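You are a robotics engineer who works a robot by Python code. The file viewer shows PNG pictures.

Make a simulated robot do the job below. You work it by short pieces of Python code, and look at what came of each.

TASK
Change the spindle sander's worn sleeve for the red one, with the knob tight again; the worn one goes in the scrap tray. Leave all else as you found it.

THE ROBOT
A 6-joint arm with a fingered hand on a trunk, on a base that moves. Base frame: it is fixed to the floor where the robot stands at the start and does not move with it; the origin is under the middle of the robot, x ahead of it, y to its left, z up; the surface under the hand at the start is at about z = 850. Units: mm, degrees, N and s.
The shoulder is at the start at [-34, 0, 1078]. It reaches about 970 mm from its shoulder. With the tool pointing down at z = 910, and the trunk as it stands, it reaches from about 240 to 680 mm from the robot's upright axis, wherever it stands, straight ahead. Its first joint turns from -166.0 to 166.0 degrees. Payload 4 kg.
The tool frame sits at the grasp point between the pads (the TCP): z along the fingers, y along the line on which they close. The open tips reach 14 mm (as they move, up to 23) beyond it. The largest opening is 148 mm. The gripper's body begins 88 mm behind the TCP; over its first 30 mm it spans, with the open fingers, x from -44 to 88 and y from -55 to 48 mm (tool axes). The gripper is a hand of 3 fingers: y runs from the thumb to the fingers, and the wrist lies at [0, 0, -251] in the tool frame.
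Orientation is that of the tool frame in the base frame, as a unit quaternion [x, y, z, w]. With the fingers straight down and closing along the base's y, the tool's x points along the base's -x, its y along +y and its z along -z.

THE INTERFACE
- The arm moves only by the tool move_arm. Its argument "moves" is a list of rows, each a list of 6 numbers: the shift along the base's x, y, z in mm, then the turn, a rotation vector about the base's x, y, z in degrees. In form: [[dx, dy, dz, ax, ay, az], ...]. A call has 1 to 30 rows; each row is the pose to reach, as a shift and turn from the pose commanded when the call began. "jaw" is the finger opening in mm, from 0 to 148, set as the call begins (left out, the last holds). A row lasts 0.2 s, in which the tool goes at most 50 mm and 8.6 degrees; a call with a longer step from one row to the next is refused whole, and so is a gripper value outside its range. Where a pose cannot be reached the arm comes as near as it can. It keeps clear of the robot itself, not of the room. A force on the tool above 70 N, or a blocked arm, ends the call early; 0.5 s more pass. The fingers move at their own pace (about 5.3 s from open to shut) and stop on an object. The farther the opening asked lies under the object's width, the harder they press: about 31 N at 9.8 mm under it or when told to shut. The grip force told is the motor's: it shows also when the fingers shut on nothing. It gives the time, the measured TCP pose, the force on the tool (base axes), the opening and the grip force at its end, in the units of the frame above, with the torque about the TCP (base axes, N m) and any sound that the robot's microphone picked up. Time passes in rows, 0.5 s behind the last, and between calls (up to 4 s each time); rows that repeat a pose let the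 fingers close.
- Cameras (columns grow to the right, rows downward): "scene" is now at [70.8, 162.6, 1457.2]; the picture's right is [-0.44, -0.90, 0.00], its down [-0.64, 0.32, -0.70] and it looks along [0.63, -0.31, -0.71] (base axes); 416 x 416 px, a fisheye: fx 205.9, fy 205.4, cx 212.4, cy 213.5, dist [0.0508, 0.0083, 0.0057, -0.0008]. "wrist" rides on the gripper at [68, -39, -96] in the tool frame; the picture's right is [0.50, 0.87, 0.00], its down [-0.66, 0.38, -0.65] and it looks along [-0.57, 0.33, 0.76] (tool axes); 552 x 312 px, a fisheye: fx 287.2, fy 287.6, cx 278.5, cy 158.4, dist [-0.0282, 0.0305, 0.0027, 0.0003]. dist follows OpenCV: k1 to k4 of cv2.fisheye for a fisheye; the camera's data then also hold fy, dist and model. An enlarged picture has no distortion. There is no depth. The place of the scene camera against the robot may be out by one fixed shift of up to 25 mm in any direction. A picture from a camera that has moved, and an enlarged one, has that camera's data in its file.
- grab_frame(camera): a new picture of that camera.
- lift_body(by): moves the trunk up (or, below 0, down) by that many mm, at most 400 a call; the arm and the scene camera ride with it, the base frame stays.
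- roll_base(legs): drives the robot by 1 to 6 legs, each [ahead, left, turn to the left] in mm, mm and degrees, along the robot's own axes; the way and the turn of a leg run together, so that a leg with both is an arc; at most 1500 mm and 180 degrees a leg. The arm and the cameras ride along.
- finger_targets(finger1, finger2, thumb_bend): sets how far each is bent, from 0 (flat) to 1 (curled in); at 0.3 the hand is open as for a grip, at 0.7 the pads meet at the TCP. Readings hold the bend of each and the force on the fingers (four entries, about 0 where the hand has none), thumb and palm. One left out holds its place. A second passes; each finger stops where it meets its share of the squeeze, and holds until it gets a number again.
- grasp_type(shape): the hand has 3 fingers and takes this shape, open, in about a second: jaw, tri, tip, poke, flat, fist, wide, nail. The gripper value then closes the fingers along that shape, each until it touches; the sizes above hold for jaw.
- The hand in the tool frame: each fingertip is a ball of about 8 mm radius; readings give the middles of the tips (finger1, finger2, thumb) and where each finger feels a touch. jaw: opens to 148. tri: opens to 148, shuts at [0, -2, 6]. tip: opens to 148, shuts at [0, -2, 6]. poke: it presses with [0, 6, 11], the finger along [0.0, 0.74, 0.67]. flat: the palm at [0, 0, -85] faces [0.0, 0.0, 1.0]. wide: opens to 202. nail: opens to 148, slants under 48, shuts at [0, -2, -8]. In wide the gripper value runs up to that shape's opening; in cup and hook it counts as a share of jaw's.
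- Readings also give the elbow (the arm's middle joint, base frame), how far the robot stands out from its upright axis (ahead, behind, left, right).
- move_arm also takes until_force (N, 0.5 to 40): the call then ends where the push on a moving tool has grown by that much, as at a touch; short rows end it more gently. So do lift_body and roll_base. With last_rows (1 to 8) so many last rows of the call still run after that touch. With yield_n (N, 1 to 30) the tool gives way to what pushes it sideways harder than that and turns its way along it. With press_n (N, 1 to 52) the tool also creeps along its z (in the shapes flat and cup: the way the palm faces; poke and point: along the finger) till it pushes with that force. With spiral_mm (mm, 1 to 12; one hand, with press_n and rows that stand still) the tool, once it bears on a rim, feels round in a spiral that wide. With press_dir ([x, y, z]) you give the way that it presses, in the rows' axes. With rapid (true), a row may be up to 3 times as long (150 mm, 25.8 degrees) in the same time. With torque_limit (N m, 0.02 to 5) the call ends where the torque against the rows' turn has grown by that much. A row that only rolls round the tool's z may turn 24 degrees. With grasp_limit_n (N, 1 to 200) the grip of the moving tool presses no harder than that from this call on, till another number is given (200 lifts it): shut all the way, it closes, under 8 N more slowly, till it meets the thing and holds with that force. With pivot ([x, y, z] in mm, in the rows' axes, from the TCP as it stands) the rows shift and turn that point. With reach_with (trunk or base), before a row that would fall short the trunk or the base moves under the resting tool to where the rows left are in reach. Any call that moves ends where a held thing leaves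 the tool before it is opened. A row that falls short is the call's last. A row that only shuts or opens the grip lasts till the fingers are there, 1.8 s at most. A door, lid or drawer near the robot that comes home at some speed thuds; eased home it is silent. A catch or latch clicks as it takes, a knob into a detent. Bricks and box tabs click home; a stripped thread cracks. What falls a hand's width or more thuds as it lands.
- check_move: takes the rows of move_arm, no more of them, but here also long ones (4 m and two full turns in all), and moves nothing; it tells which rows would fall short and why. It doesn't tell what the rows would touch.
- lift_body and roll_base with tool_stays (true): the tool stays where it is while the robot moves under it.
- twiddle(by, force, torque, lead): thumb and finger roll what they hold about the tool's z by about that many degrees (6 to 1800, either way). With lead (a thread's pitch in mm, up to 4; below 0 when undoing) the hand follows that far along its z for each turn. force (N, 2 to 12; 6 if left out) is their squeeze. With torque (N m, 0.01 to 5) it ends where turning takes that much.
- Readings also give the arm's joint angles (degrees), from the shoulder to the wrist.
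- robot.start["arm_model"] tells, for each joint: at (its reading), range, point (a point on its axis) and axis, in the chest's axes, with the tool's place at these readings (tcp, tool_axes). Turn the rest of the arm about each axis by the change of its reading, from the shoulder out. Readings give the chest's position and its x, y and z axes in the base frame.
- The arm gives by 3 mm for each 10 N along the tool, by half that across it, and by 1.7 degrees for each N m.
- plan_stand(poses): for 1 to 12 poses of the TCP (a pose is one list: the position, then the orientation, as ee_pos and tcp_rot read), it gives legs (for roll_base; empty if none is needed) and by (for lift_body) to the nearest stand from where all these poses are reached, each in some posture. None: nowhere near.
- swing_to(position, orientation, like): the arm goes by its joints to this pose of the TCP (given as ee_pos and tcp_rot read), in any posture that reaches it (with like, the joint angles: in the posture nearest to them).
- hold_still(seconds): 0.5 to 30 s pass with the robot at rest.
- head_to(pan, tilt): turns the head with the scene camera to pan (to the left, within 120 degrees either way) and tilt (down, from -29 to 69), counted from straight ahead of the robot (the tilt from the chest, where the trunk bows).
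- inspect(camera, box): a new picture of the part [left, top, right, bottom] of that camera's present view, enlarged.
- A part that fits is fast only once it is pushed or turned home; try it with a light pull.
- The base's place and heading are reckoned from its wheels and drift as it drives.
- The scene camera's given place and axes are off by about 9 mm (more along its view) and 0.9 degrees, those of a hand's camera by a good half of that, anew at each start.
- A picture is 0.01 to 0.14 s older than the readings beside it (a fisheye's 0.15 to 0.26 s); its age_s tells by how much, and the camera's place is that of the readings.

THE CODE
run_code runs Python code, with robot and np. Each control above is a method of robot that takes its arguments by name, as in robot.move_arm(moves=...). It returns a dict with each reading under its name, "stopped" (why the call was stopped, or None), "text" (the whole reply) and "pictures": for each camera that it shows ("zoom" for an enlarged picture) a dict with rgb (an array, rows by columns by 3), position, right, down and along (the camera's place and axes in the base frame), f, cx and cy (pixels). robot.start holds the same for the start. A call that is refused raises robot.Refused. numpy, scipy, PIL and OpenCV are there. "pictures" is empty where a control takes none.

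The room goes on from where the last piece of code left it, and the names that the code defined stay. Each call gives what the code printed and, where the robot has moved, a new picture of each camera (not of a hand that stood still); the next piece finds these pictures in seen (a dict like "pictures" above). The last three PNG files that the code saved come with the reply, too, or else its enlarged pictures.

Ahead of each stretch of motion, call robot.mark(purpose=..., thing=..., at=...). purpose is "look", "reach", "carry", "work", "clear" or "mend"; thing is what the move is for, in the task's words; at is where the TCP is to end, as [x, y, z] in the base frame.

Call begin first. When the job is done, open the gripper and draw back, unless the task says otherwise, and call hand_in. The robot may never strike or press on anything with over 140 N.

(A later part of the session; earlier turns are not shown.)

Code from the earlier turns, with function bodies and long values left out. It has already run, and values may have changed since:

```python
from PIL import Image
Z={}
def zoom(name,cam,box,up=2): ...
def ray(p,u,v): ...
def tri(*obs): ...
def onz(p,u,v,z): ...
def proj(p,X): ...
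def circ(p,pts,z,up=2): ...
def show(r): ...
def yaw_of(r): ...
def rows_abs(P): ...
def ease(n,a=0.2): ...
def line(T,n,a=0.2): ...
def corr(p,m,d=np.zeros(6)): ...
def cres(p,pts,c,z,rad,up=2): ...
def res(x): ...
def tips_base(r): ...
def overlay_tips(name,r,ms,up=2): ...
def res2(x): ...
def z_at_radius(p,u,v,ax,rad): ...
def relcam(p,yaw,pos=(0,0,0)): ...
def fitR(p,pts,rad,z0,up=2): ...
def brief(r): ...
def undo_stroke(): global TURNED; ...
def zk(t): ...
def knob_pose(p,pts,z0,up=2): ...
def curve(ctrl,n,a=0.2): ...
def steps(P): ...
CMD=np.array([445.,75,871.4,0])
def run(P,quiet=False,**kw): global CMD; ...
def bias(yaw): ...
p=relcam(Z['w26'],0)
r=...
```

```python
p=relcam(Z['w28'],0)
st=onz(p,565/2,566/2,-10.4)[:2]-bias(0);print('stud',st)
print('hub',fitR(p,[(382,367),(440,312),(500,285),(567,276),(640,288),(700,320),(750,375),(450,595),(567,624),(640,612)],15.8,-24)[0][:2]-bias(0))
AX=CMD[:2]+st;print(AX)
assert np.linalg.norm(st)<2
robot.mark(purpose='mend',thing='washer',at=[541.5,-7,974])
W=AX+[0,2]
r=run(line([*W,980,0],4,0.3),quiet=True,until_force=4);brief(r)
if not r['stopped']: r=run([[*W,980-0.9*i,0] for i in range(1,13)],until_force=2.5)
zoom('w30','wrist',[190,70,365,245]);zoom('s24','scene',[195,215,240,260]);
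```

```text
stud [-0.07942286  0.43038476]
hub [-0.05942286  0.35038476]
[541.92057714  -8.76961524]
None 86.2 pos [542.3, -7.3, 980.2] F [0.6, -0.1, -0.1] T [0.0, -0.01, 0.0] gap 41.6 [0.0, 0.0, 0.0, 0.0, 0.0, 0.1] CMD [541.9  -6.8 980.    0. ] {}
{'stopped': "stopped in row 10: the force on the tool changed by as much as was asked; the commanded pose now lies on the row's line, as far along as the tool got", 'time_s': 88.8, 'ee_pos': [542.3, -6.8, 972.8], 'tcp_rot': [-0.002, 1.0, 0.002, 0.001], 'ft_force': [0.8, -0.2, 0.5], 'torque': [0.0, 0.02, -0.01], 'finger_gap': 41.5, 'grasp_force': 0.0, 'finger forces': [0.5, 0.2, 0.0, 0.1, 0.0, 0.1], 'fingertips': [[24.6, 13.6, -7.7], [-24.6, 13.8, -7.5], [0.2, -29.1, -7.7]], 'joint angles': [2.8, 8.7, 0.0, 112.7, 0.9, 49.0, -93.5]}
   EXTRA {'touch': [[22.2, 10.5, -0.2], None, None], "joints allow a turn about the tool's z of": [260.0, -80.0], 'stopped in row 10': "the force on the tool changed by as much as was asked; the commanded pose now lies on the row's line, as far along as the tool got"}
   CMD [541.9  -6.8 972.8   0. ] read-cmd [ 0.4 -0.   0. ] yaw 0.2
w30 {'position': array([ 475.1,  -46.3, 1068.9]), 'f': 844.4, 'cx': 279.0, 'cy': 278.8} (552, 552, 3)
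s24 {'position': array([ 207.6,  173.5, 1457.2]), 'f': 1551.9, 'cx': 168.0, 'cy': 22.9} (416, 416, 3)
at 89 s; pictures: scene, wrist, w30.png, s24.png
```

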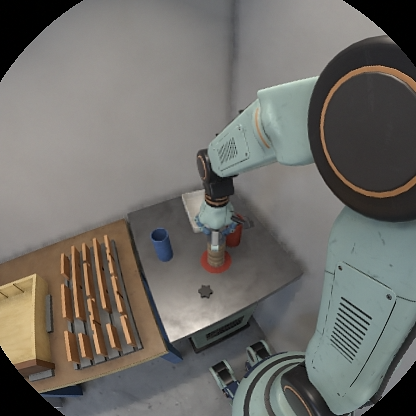

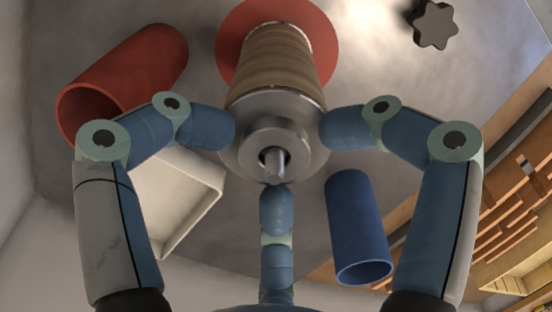

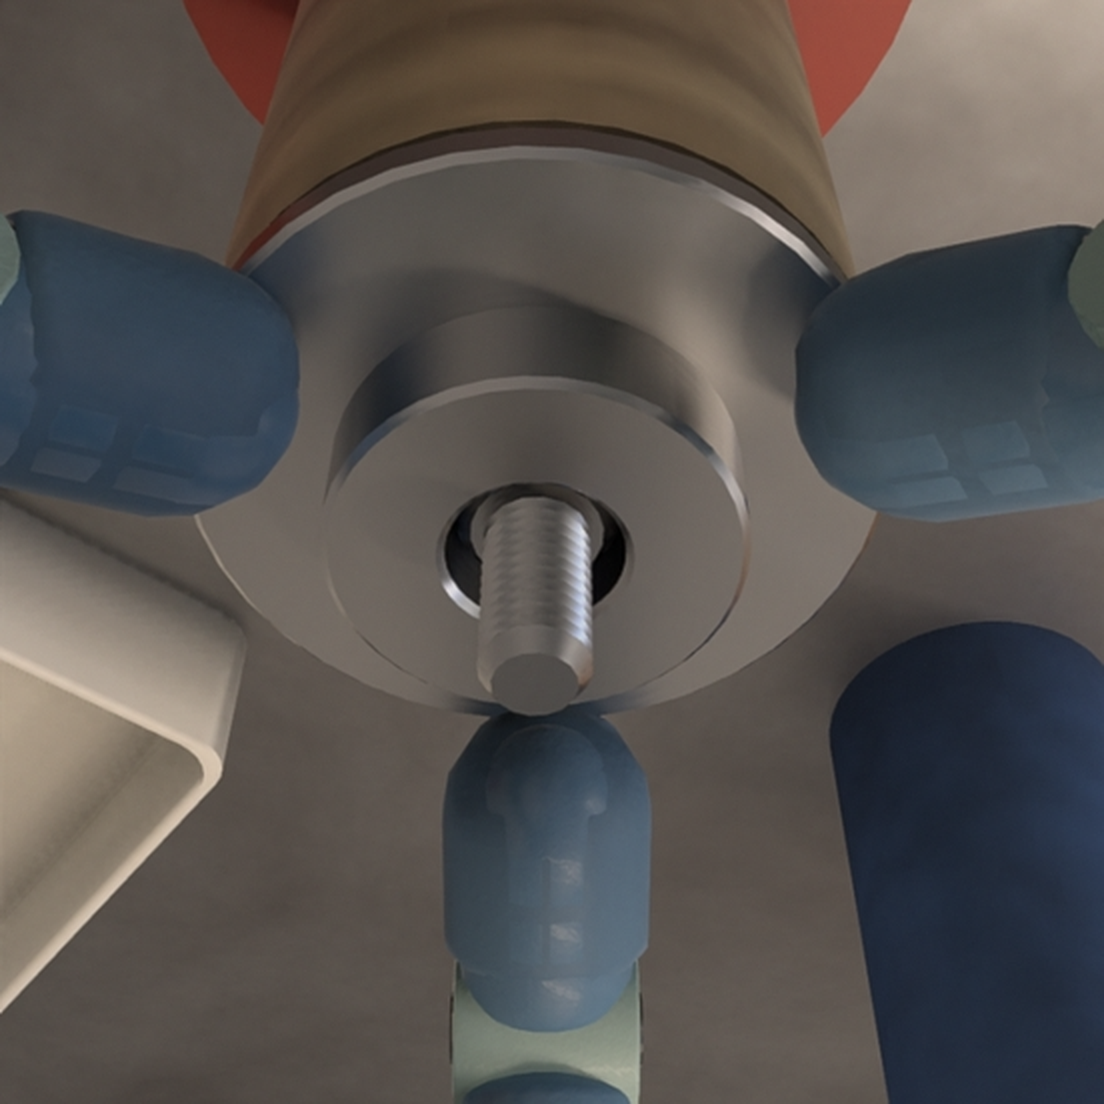

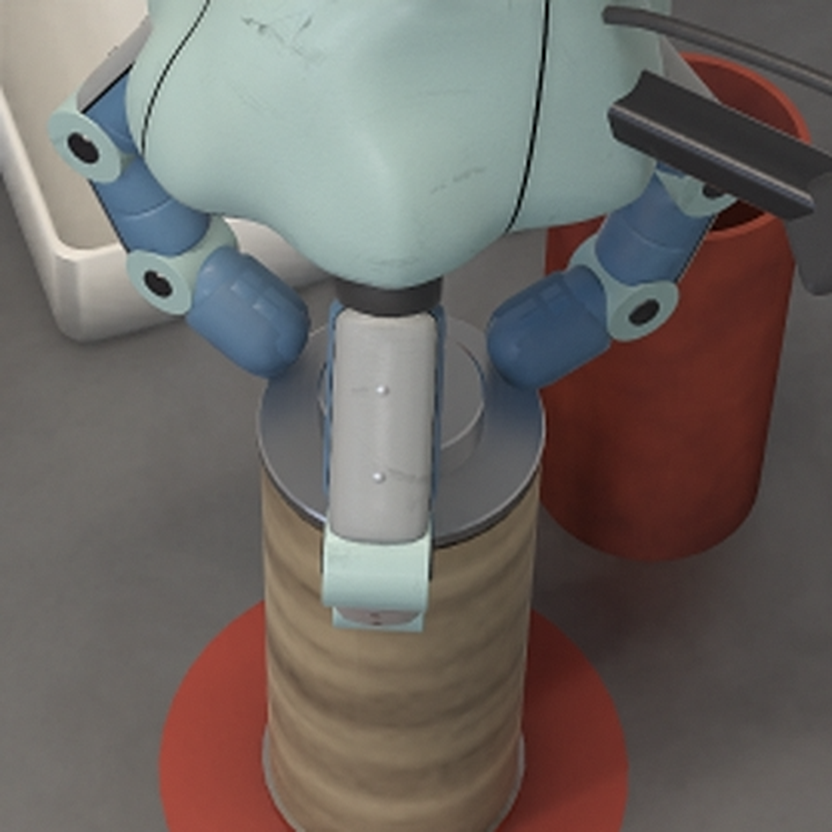

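```python
robot.mark(purpose='mend',thing='washer',at=[542,-8,972])
W=AX+[0,1.0]
r=run([[*W,CMD[2],0]]*7,jaw=0,grasp_limit_n=6,press_n=3)
zoom('w31','wrist',[190,70,365,245]);zoom('s25','scene',[195,215,240,260]);
```

```text
{'stopped': None, 'time_s': 90.5, 'ee_pos': [541.6, -8.0, 972.6], 'tcp_rot': [-0.002, 1.0, 0.002, 0.002], 'ft_force': [0.4, 0.0, 5.0], 'torque': [-0.02, 0.01, 0.0], 'finger_gap': 29.5, 'grasp_force': 5.7, 'finger forces': [7.0, 5.7, 0.0, 0.0, 5.0, 0.1], 'fingertips': [[17.9, 10.8, -8.8], [-18.2, 10.1, -8.8], [0.4, -23.6, -8.9]], 'joint angles': [2.8, 8.8, 0.0, 112.8, 0.9, 48.7, -93.5]}
   EXTRA {'mean force': [-0.25, 0.32, 1.96], 'touch': [[14.4, 8.3, -6.2], [-12.4, 8.5, -7.4], [-0.6, -19.4, -7.7]], "joints allow a turn about the tool's z of": [260.0, -80.0]}
   CMD [541.6  -8.  972.6   0.2] read-cmd [0. 0. 0.] yaw 0.2
w31 {'position': array([ 473.4,  -46.9, 1066.5]), 'f': 844.4, 'cx': 279.0, 'cy': 278.8} (552, 552, 3)
s25 {'position': array([ 207.3,  173.6, 1457.3]), 'f': 1551.9, 'cx': 168.0, 'cy': 22.9} (416, 416, 3)
at 91 s; pictures: scene, wrist, w31.png, s25.png
```

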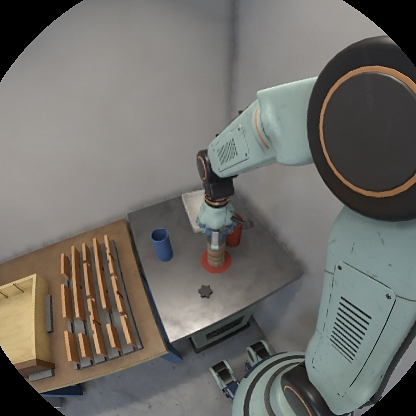

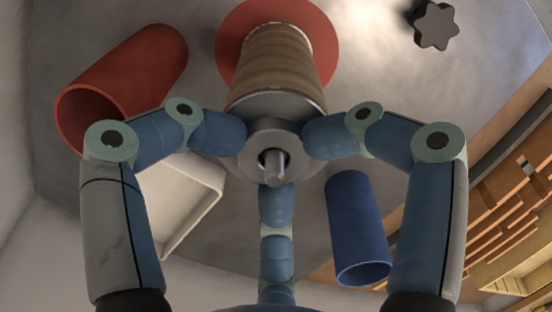

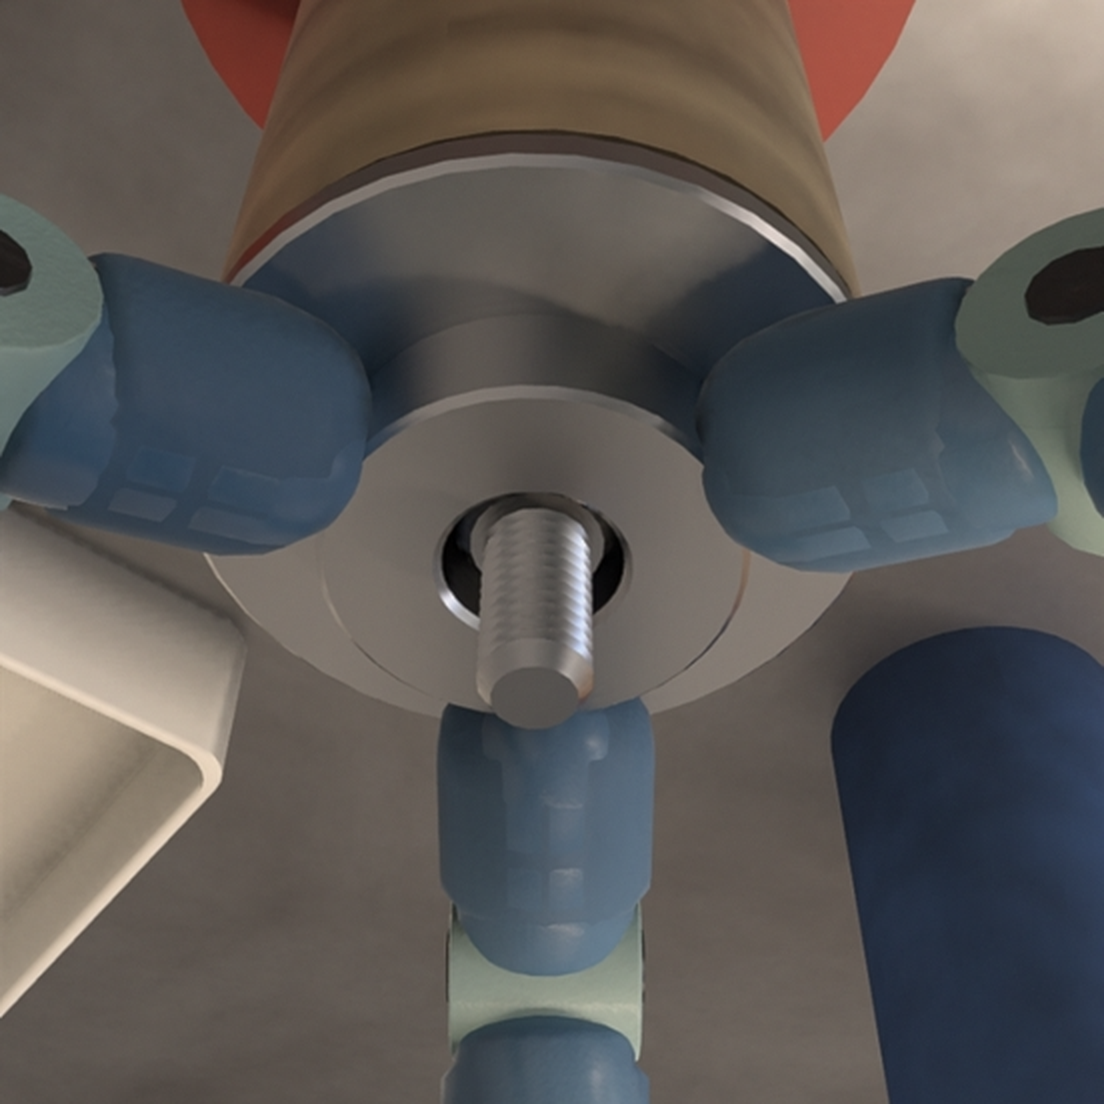

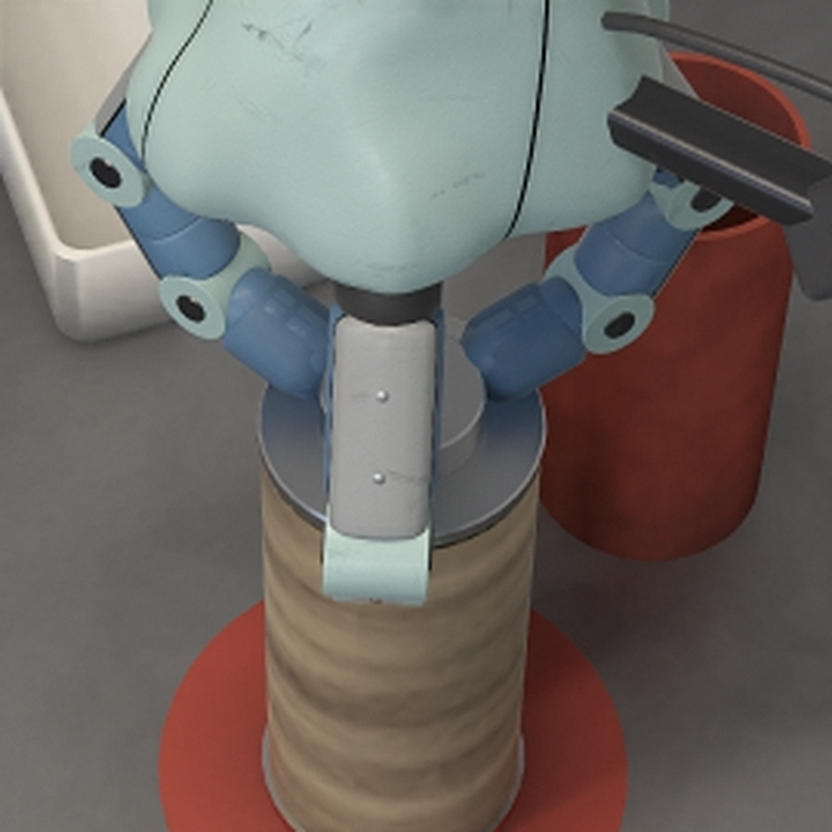

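```python
robot.mark(purpose='carry',thing='washer',at=[541.6,-8,988])
W=CMD[:2].copy()
r=run(line([*W,988,CMD[3]],4,0.25))
zoom('w32','wrist',[190,70,365,245]);zoom('s26','scene',[195,215,240,260]);
```

```text
{'stopped': None, 'time_s': 91.8, 'ee_pos': [543.5, -8.1, 987.3], 'tcp_rot': [-0.002, 1.0, 0.002, 0.001], 'ft_force': [-0.8, 1.0, -1.5], 'torque': [-0.01, 0.0, -0.03], 'finger_gap': 28.4, 'grasp_force': 6.1, 'finger forces': [4.4, 4.1, 0.0, 0.0, 3.6, 0.0], 'fingertips': [[19.0, 10.7, -8.0], [-16.5, 9.9, -8.7], [0.4, -23.6, -8.9]], 'joint angles': [2.8, 7.7, 0.0, 111.6, 0.9, 51.0, -93.4]}
   EXTRA {'touch': [[13.5, 6.4, -7.9], [-11.3, 8.2, -8.2], [-1.3, -17.7, -9.2]], "joints allow a turn about the tool's z of": [260.0, -80.0]}
   CMD [541.6  -8.  988.    0.2] read-cmd [ 1.9 -0.1 -0.7] yaw 0.2
w32 {'position': array([ 475.7,  -46.7, 1081.5]), 'f': 844.4, 'cx': 279.0, 'cy': 278.8} (552, 552, 3)
s26 {'position': array([ 207.7,  173.6, 1457.2]), 'f': 1551.9, 'cx': 168.0, 'cy': 22.9} (416, 416, 3)
at 92 s; pictures: scene, wrist, w32.png, s26.png
```

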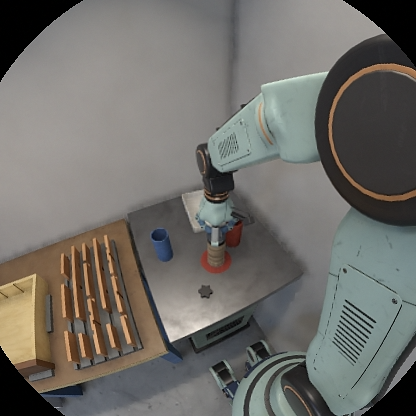

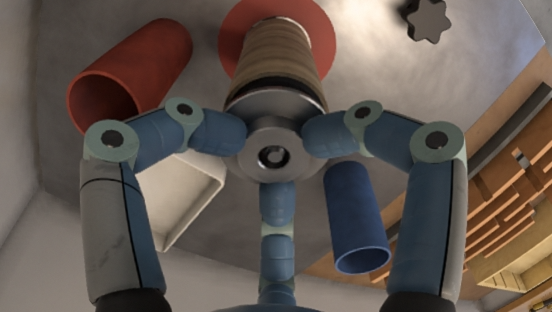

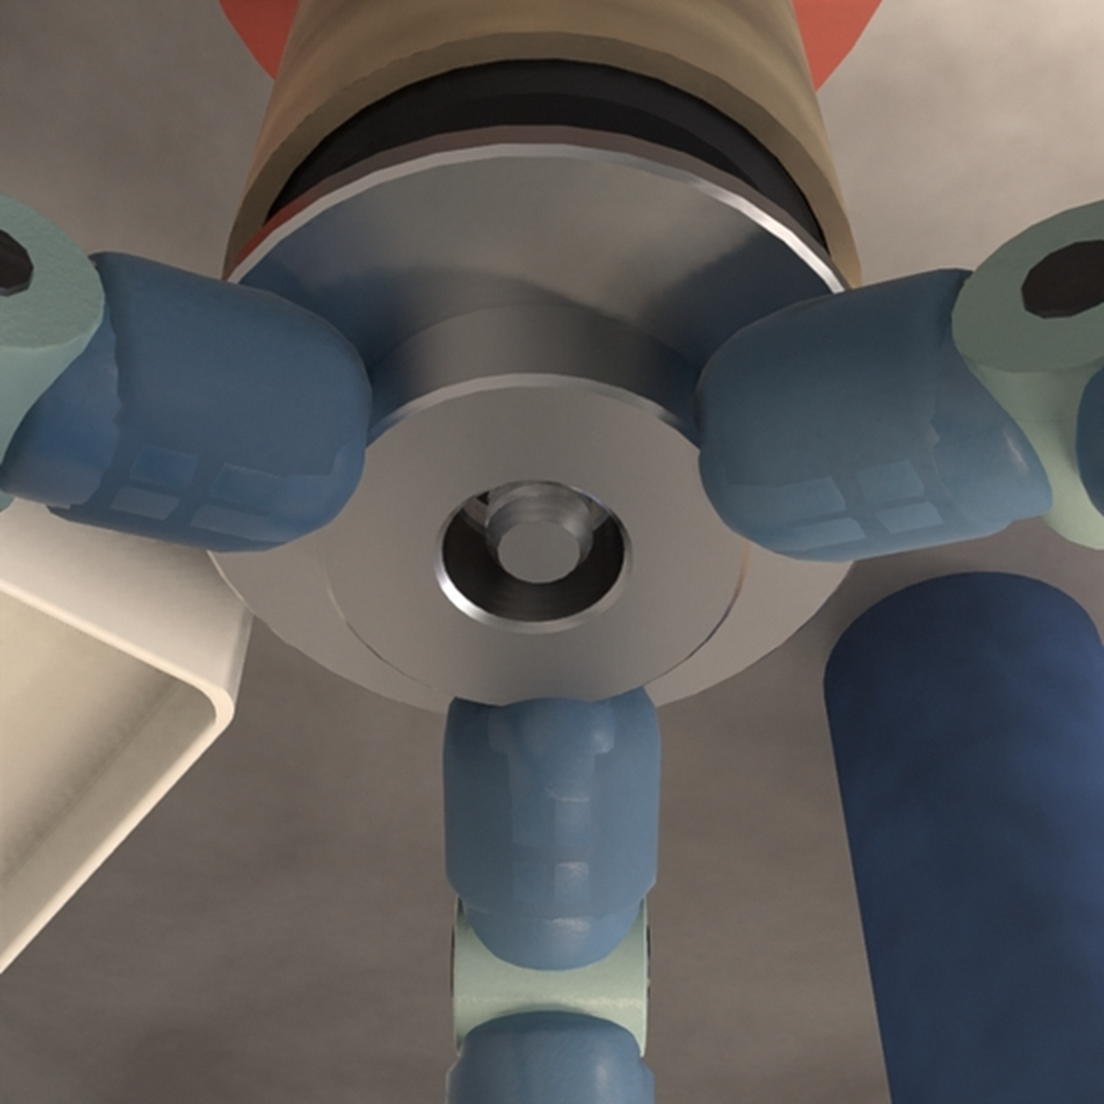

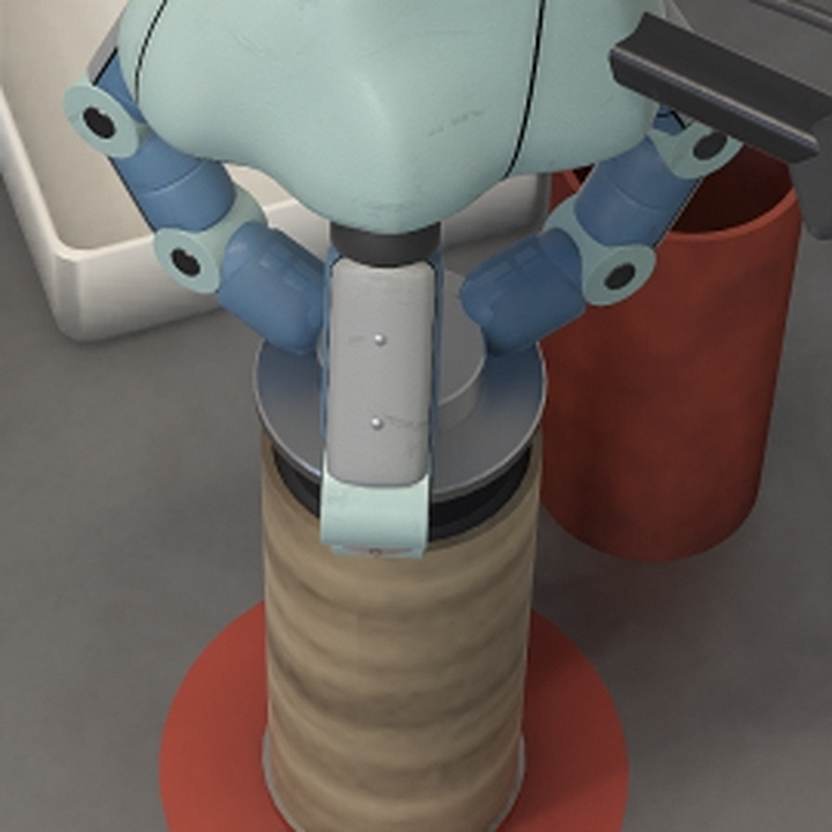

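```python
import cv2
r=robot.hold_still(seconds=2);show(r)
zoom('w33','wrist',[190,70,365,245])
def shift(n1,n2,box):
    A=np.array(Image.open(n1+'.png').convert('L'),np.float32);B=np.array(Image.open(n2+'.png').convert('L'),np.float32)
    l,t,rr,b=box;m=30;R=cv2.matchTemplate(B[t-m:b+m,l-m:rr+m],A[t:b,l:rr],cv2.TM_CCOEFF_NORMED);_,v,_,loc=cv2.minMaxLoc(R);return loc[0]-m,loc[1]-m,round(v,2)
print('hub edge',shift('w32','w33',(400,350,680,440)),'hole',shift('w32','w33',(430,585,640,650)),'fingerL',shift('w32','w33',(80,430,330,570)),'fingerR',shift('w32','w33',(740,430,1000,570)))
```

```text
{'stopped': None, 'time_s': 93.8, 'ee_pos': [543.5, -8.1, 987.3], 'tcp_rot': [-0.002, 1.0, 0.002, 0.001], 'ft_force': [0.2, -0.5, -0.8], 'torque': [0.02, 0.02, 0.03], 'finger_gap': 28.4, 'grasp_force': 5.9, 'finger forces': [4.2, 4.8, 0.0, 0.0, 3.3, 0.0], 'fingertips': [[17.7, 10.9, -7.8], [-16.8, 9.8, -7.8], [0.4, -23.6, -8.9]], 'joint angles': [2.8, 7.7, 0.0, 111.6, 0.9, 51.0, -93.4]}
   EXTRA {'mean force': [0.02, -0.08, -1.13], 'touch': [[13.0, 6.6, -8.4], [-11.6, 7.2, -8.4], [-1.1, -18.1, -8.5]]}
w33 {'position': array([ 475.7,  -46.7, 1081.5]), 'f': 844.4, 'cx': 279.0, 'cy': 278.8} (552, 552, 3)
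hub edge (2, 4, 0.99) hole (2, 2, 1.0) fingerL (1, 0, 1.0) fingerR (4, 10, 0.92)
at 94 s; pictures: scene, wrist, w33.png
```

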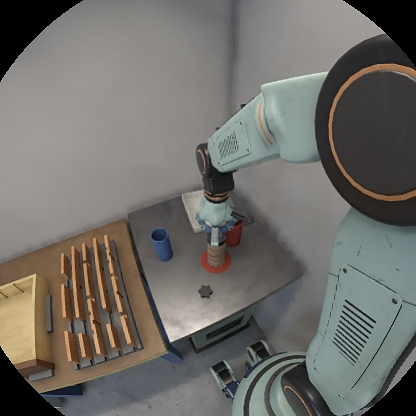

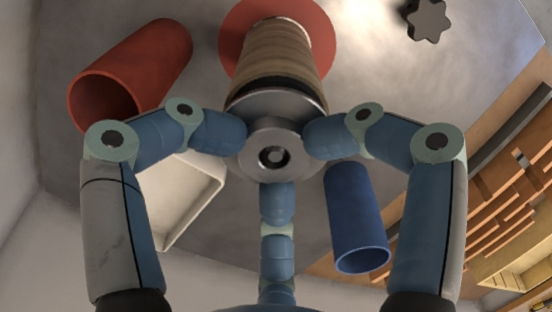

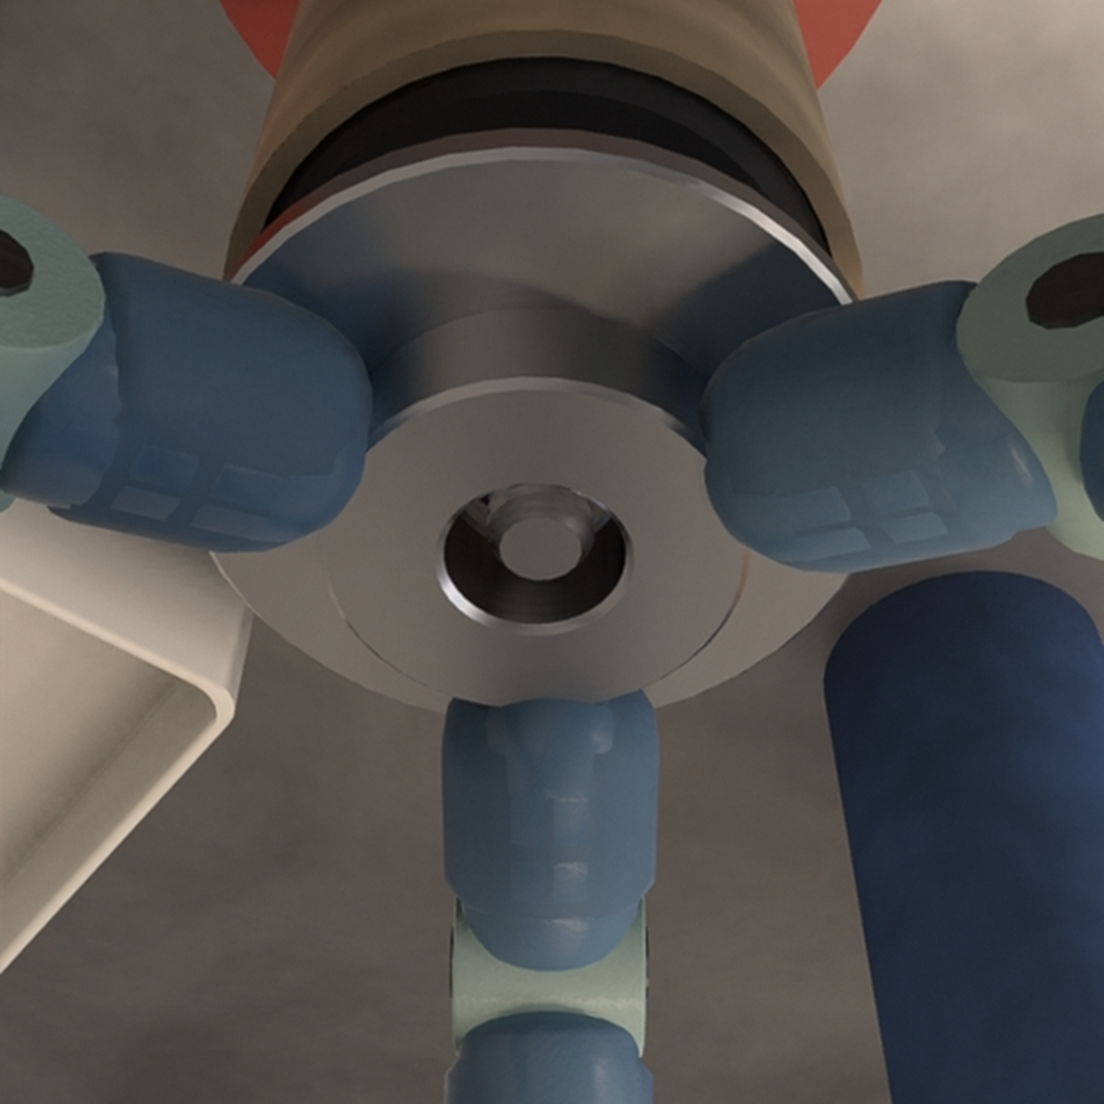

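```python
WP=np.array([522.,135.]); y=CMD[3]
robot.mark(purpose='carry',thing='washer',at=[522,135,853])
P=curve([[*W,1000,y],[*W,1030,y],[*WP,1030,y],[*WP,960,y],[*WP,860,y]],17);print(steps(P));print(np.array(P).round(0)[:,:3].tolist())
r=run(P,quiet=True);brief(r)
if not r['stopped']:
    r=run([[*WP,860-1.0*i,y] for i in range(1,15)],until_force=2.5)
zoom('w34','wrist',[190,70,365,245]);
```

```text
(np.float64(24.1), np.float64(0.0))
[[542.0, -8.0, 992.0], [542.0, -8.0, 1002.0], [541.0, -6.0, 1019.0], [538.0, 15.0, 1027.0], [535.0, 39.0, 1029.0], [532.0, 63.0, 1030.0], [529.0, 87.0, 1029.0], [525.0, 110.0, 1024.0], [523.0, 130.0, 1011.0], [522.0, 135.0, 988.0], [522.0, 135.0, 964.0], [522.0, 135.0, 940.0], [522.0, 135.0, 915.0], [522.0, 135.0, 892.0], [522.0, 135.0, 874.0], [522.0, 135.0, 864.0], [522.0, 135.0, 860.0]]
None 97.4 pos [521.3, 133.8, 858.7] F [-0.5, -0.9, -1.0] T [0.01, -0.02, -0.03] gap 28.4 [4.4, 4.5, 0.1, 0.0, 3.5, 0.0] CMD [522.  135.  860.    0.2] {}
{'stopped': "stopped in row 7: the force on the tool changed by as much as was asked; the commanded pose now lies on the row's line, as far along as the tool got", 'time_s': 99.3, 'ee_pos': [522.3, 134.9, 853.2], 'tcp_rot': [-0.002, 1.0, 0.002, 0.001], 'ft_force': [-0.2, -0.3, 0.2], 'torque': [-0.01, 0.01, -0.02], 'finger_gap': 28.5, 'grasp_force': 6.1, 'finger forces': [4.7, 4.8, 0.0, 0.1, 3.7, 0.1], 'fingertips': [[18.2, 11.1, -9.0], [-17.2, 9.5, -8.8], [0.4, -23.6, -8.9]], 'joint angles': [-16.7, 21.7, 0.0, 117.9, -5.0, 31.2, -69.4]}
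   EXTRA {'touch': [[13.6, 6.6, -8.3], [-11.8, 7.7, -8.1], [-1.9, -19.0, -8.8]], "joints allow a turn about the tool's z of": [240.0, -100.0], 'stopped in row 7': "the force on the tool changed by as much as was asked; the commanded pose now lies on the row's line, as far along as the tool got"}
   CMD [522.  135.  853.2   0.2] read-cmd [ 0.3 -0.1  0. ] yaw 0.2
w34 {'position': array([453.7,  94.9, 949.1]), 'f': 844.4, 'cx': 279.0, 'cy': 278.8} (552, 552, 3)
at 99 s; pictures: scene, wrist, w34.png
```

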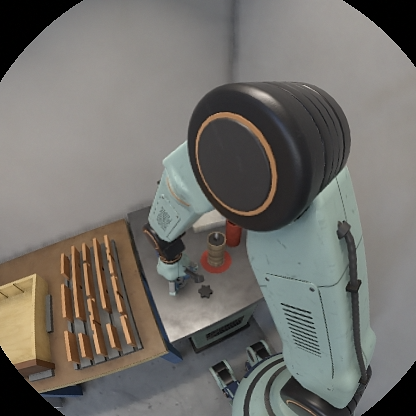

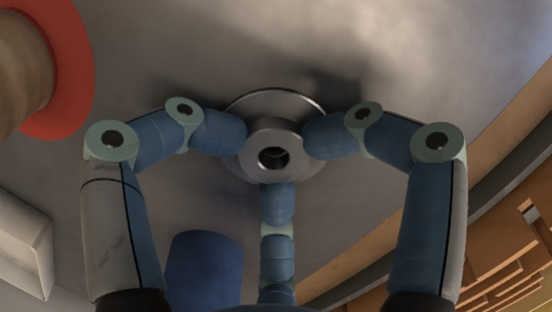

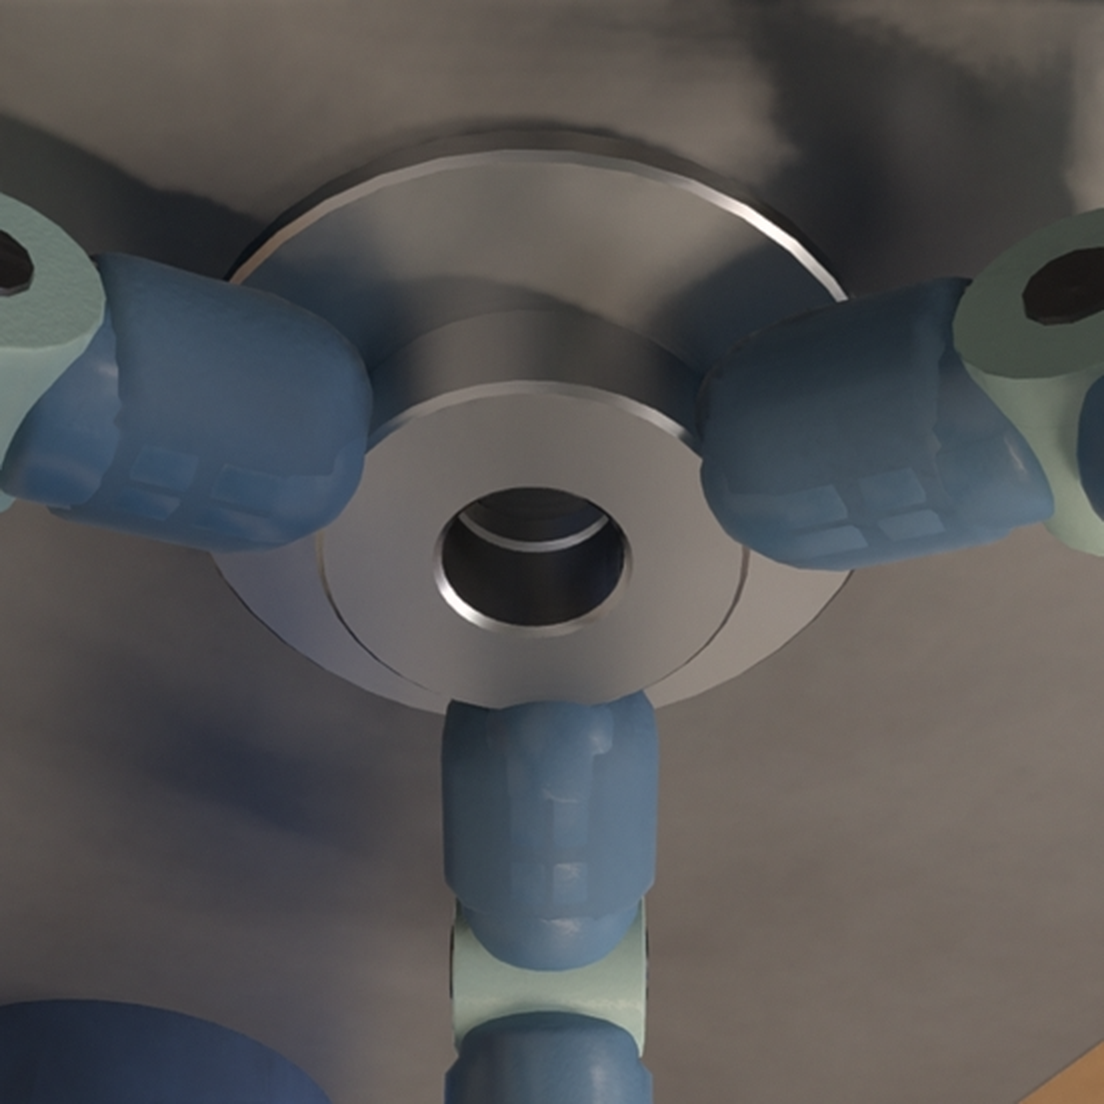

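```python
WZ=CMD[2]
robot.mark(purpose='clear',thing='washer',at=[522,135,853])
r=run([CMD.copy()],jaw=42,quiet=True);brief(r)
robot.mark(purpose='reach',thing='worn sleeve',at=[542,-9,1030])
P=curve([[*WP,980,0],[*WP,1045,-5],[*AX,1045,-27],[*AX,1025,-30]],13);print(steps(P))
r=run(P,quiet=True);brief(r)
r=robot.grasp_type(shape='jaw');show(r)
for T in ([760,-60,935],[760,-60,990],[745,-58,1000],[680,-40,1095],[542,-9,1100],[588,-100,1110]):
    print(T,robot.check_move(moves=rows_abs([T+[-30]]))['text'][:110].split('\n')[0])
zoom('w35','wrist',[205,0,350,145]);zoom('s27','scene',[140,205,250,315]);
```

```text
None 100.8 pos [522.3, 134.9, 853.2] F [-0.21, -0.02, 0.72] T [0.01, 0.0, 0.02] gap 41.1 [0.0, 0.2, 0.1, 0.0, 0.1, 0.0] CMD [522.  135.  853.2   0.2] {}
(np.float64(34.0), np.float64(4.9))
None 103.7 pos [544.5, -9.1, 1022.7] F [0.4, -0.2, -0.2] T [0.01, 0.0, 0.02] gap 41.0 [0.0, 0.1, 0.0, 0.0, 0.0, 0.1] CMD [ 541.9   -8.8 1025.   -30. ] {}
{'stopped': None, 'time_s': 104.6, 'ee_pos': [544.5, -9.1, 1022.7], 'tcp_rot': [0.26, 0.966, 0.003, 0.001], 'ft_force': [-0.9, -0.1, -0.6], 'torque': [0.02, 0.03, 0.0], 'finger_gap': 142.0, 'grasp_force': 0.1, 'finger forces': [0.1, 0.0, 0.1, 0.0, 0.0, 0.1], 'fingertips': [[68.0, 39.1, 7.6], [-68.0, 39.3, 7.2], [0.3, -80.1, 7.4]], 'joint angles': [3.1, 5.0, 0.0, 108.3, 0.9, 57.0, -63.2]}
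[760, -60, 935] every row is in reach
[760, -60, 990] every row is in reach
[745, -58, 1000] every row is in reach
[680, -40, 1095] every row is in reach
[542, -9, 1100] every row is in reach
[588, -100, 1110] every row is in reach
w35 {'position': array([ 466.9,   -7.4, 1119.6]), 'f': 938.2, 'cx': 279.6, 'cy': 595.7} (552, 552, 3)
s27 {'position': array([ 207.7,  173.6, 1457.2]), 'f': 699.7, 'cx': 275.7, 'cy': 29.8} (416, 416, 3)
at 105 s; pictures: scene, wrist, w35.png, s27.png
```

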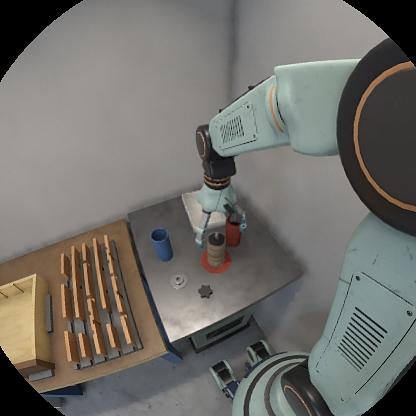

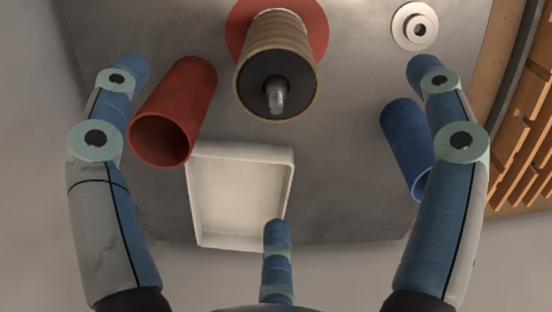

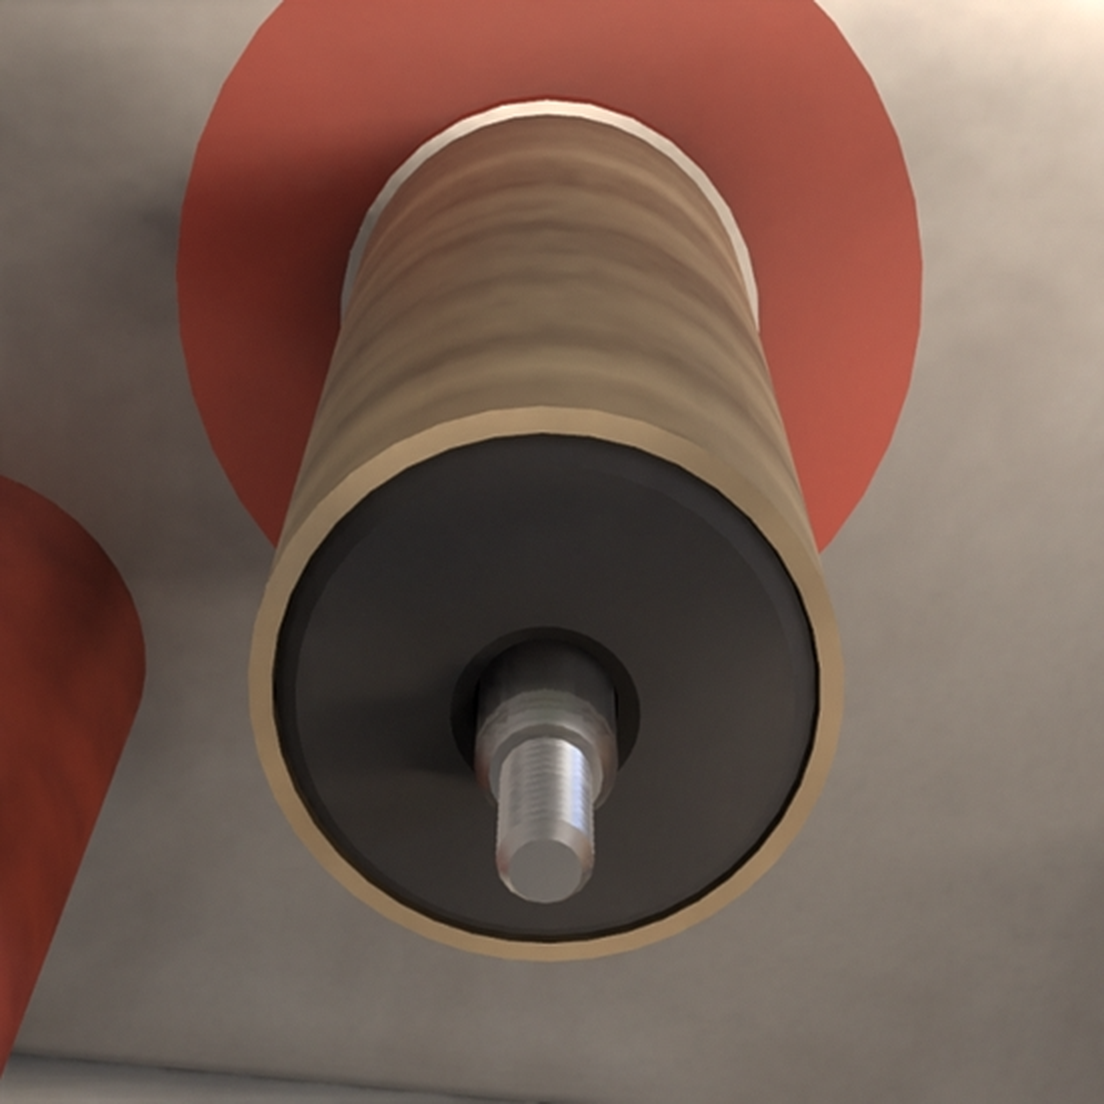

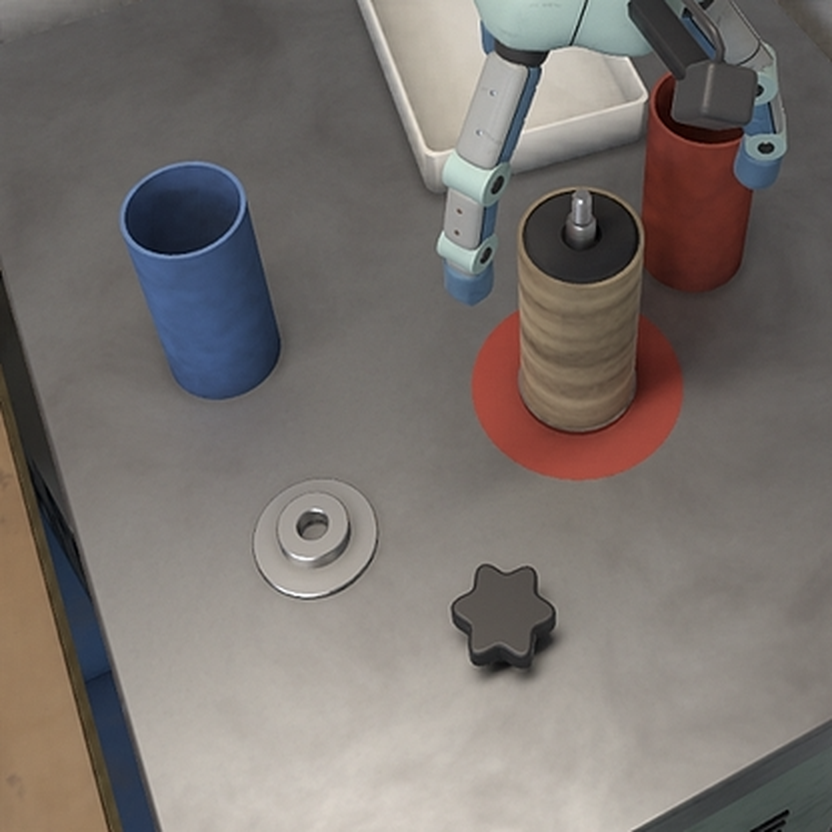

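```python
sl35=[(249,680),(265,585),(330,495),(430,428),(548,406),(670,432),(770,500),(828,595),(843,690),(820,800),(750,895),(650,948),(545,961),(440,945),(340,888),(270,790)]
p=relcam(Z['w35'],-30);f=fitR(p,sl35,27.3,-58);print(f,f[0][:2]-bias(-30))
print('inner',circ(p,[(273,680),(300,570),(400,475),(548,433),(700,480),(795,580),(819,690),(770,840),(660,923),(545,942),(420,918),(315,830)],f[0][2]))
print('flange',fitR(p,[(342,310),(360,225),(420,148),(480,113),(550,100),(630,118),(700,172),(745,245),(758,315)],28.9,-170))
print('stud',onz(p,545/2,870/2,f[0][2]+27.3))
zoom('w36','wrist',[115,45,325,255]);zoom('w37','wrist',[375,0,455,80]);
```

```text
(array([ -1.55,  -0.7 , -59.55]), np.float64(0.36)) [-2.45 -1.3 ]
inner (array([-1.6, -0.8, 25.1]), 0.38)
flange (array([  -1.2 ,   -1.33, -175.62]), np.float64(0.19))
stud [ -1.3  -0.6 -32.2]
w36 {'position': array([ 466.9,   -7.4, 1119.6]), 'f': 630.6, 'cx': 438.0, 'cy': 300.4} (552, 552, 3)
w37 {'position': array([ 466.9,   -7.4, 1119.6]), 'f': 1221.6, 'cx': -440.5, 'cy': 898.8} (552, 552, 3)
at 105 s; pictures: w36.png, w37.png
```

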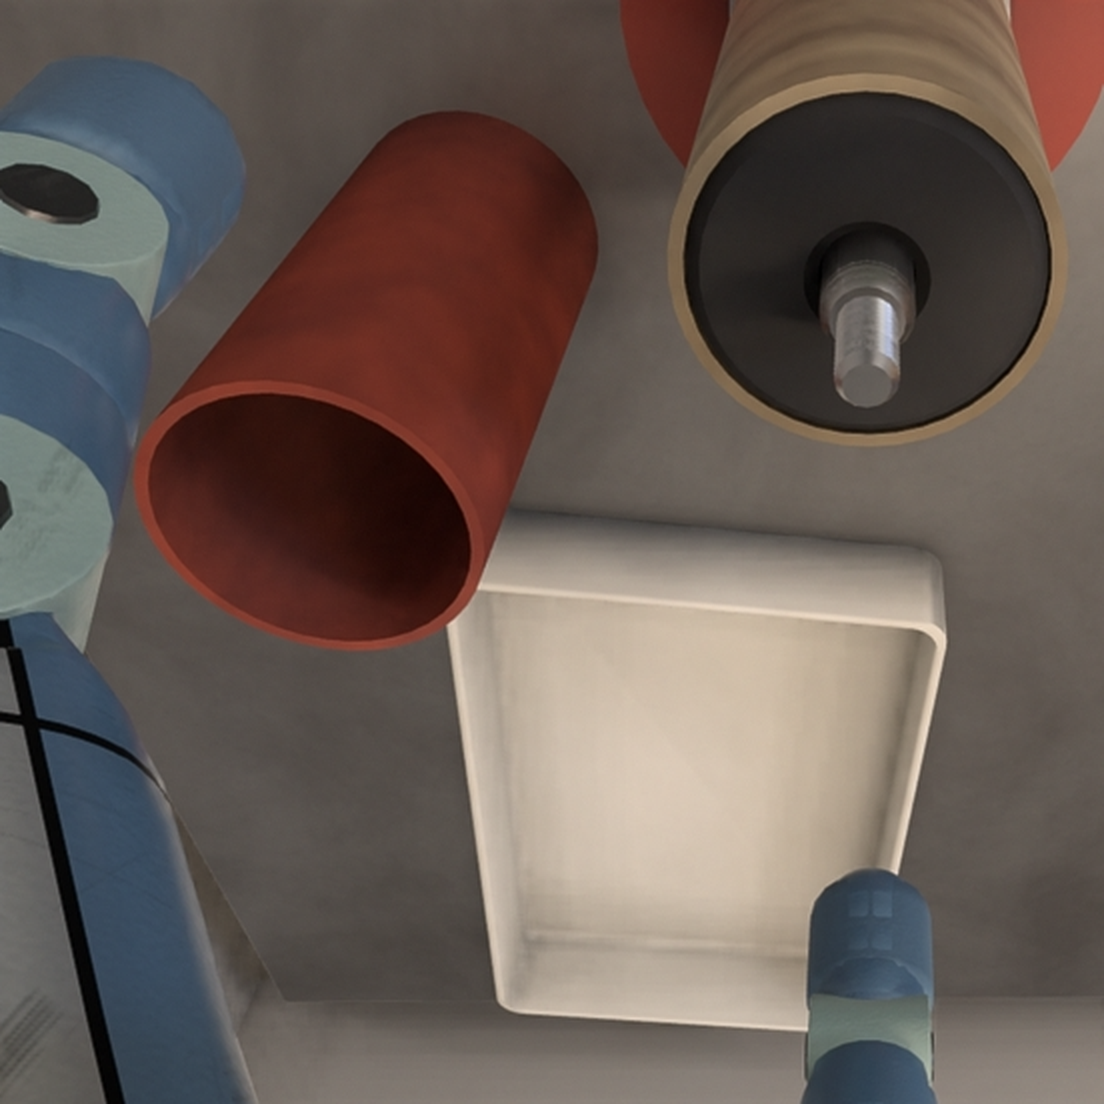

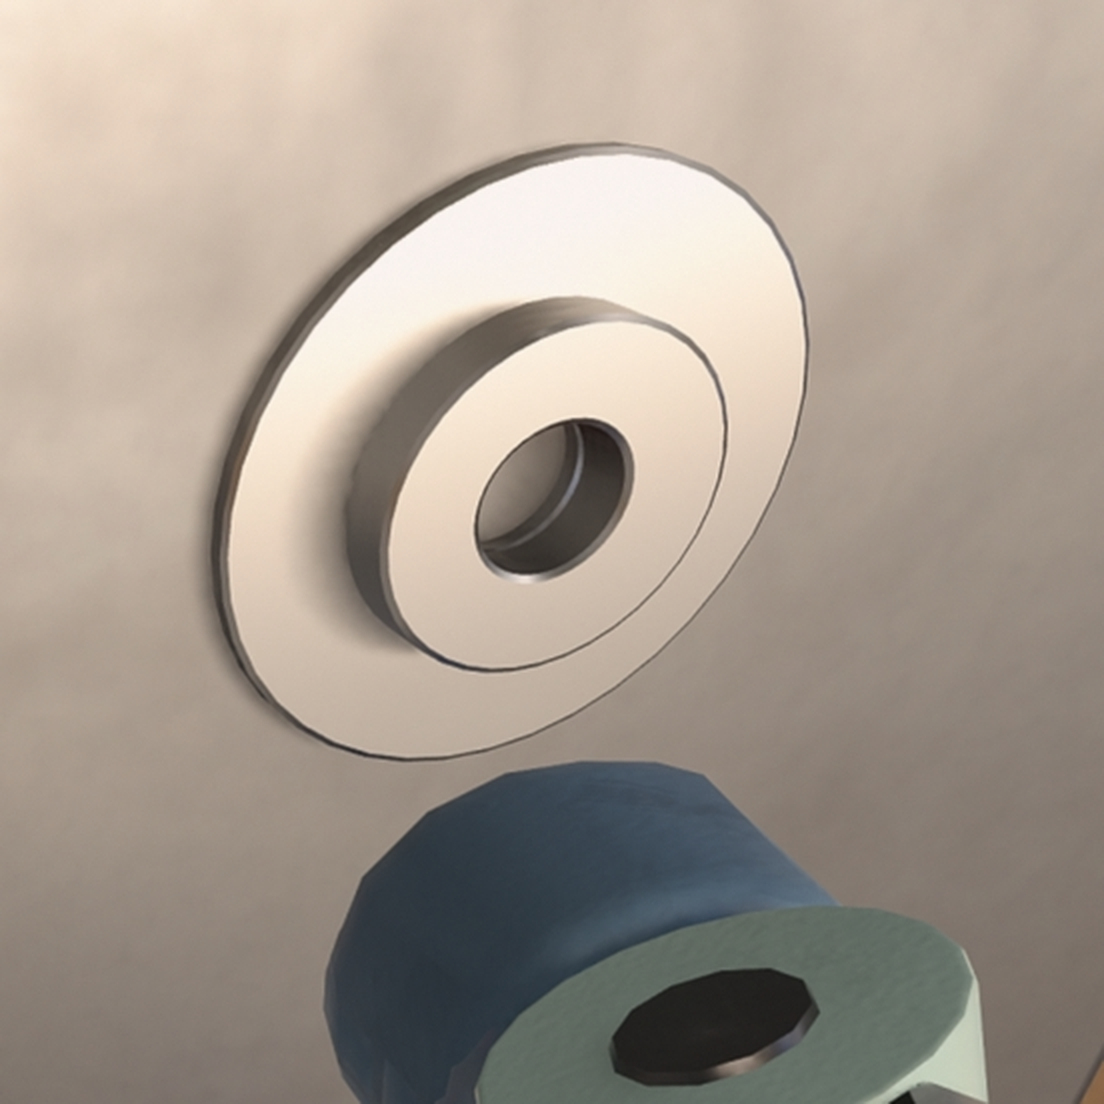

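```python
p=relcam(Z['w36'],-30,[544.5,-8.3,1023.5])
rt36=[(135,480),(160,412),(260,380),(370,405),(450,465),(485,550),(450,622),(355,651),(250,628),(170,563)]
print('red',fitR(p,rt36,27.3,960),'tray',[onz(p,u/2,v/2,880) for u,v in [(950,625),(498,1012),(450,625),(485,583)]])
robot.mark(purpose='reach',thing='worn sleeve',at=[542,-9,937])
r=run(line([540.4,-9.6,938,-30],12,0.3),jaw=66)
zoom('w38','wrist',[170,95,385,310]);
```

```text
red (array([587.95, -98.75, 960.7 ]), np.float64(0.63)) tray [array([680. ,  11.3, 880. ]), array([ 862.3, -140.3,  880. ]), array([ 680.7, -117.7,  880. ]), array([ 666.5, -105.9,  880. ])]
{'stopped': None, 'time_s': 107.4, 'ee_pos': [541.1, -9.0, 937.7], 'tcp_rot': [0.26, 0.966, 0.003, 0.001], 'ft_force': [-0.2, 0.1, -0.3], 'torque': [0.0, -0.02, -0.01], 'finger_gap': 66.5, 'grasp_force': 0.0, 'finger forces': [0.0, 0.0, 0.0, 0.1, 0.1, 0.0], 'fingertips': [[35.6, 20.1, 6.7], [-35.0, 20.3, 5.9], [0.0, -41.9, 5.8]], 'joint angles': [3.1, 11.8, 0.0, 115.0, 1.1, 43.5, -63.5]}
   EXTRA {"joints allow a turn about the tool's z of": [230.0, -110.0]}
   CMD [540.4  -9.6 938.  -30. ] read-cmd [ 0.7  0.6 -0.3] yaw -30.1
w38 {'position': array([ 461.3,   -9. , 1033.1]), 'f': 626.4, 'cx': 278.6, 'cy': 155.4} (552, 552, 3)
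at 107 s; pictures: scene, wrist, w38.png
```

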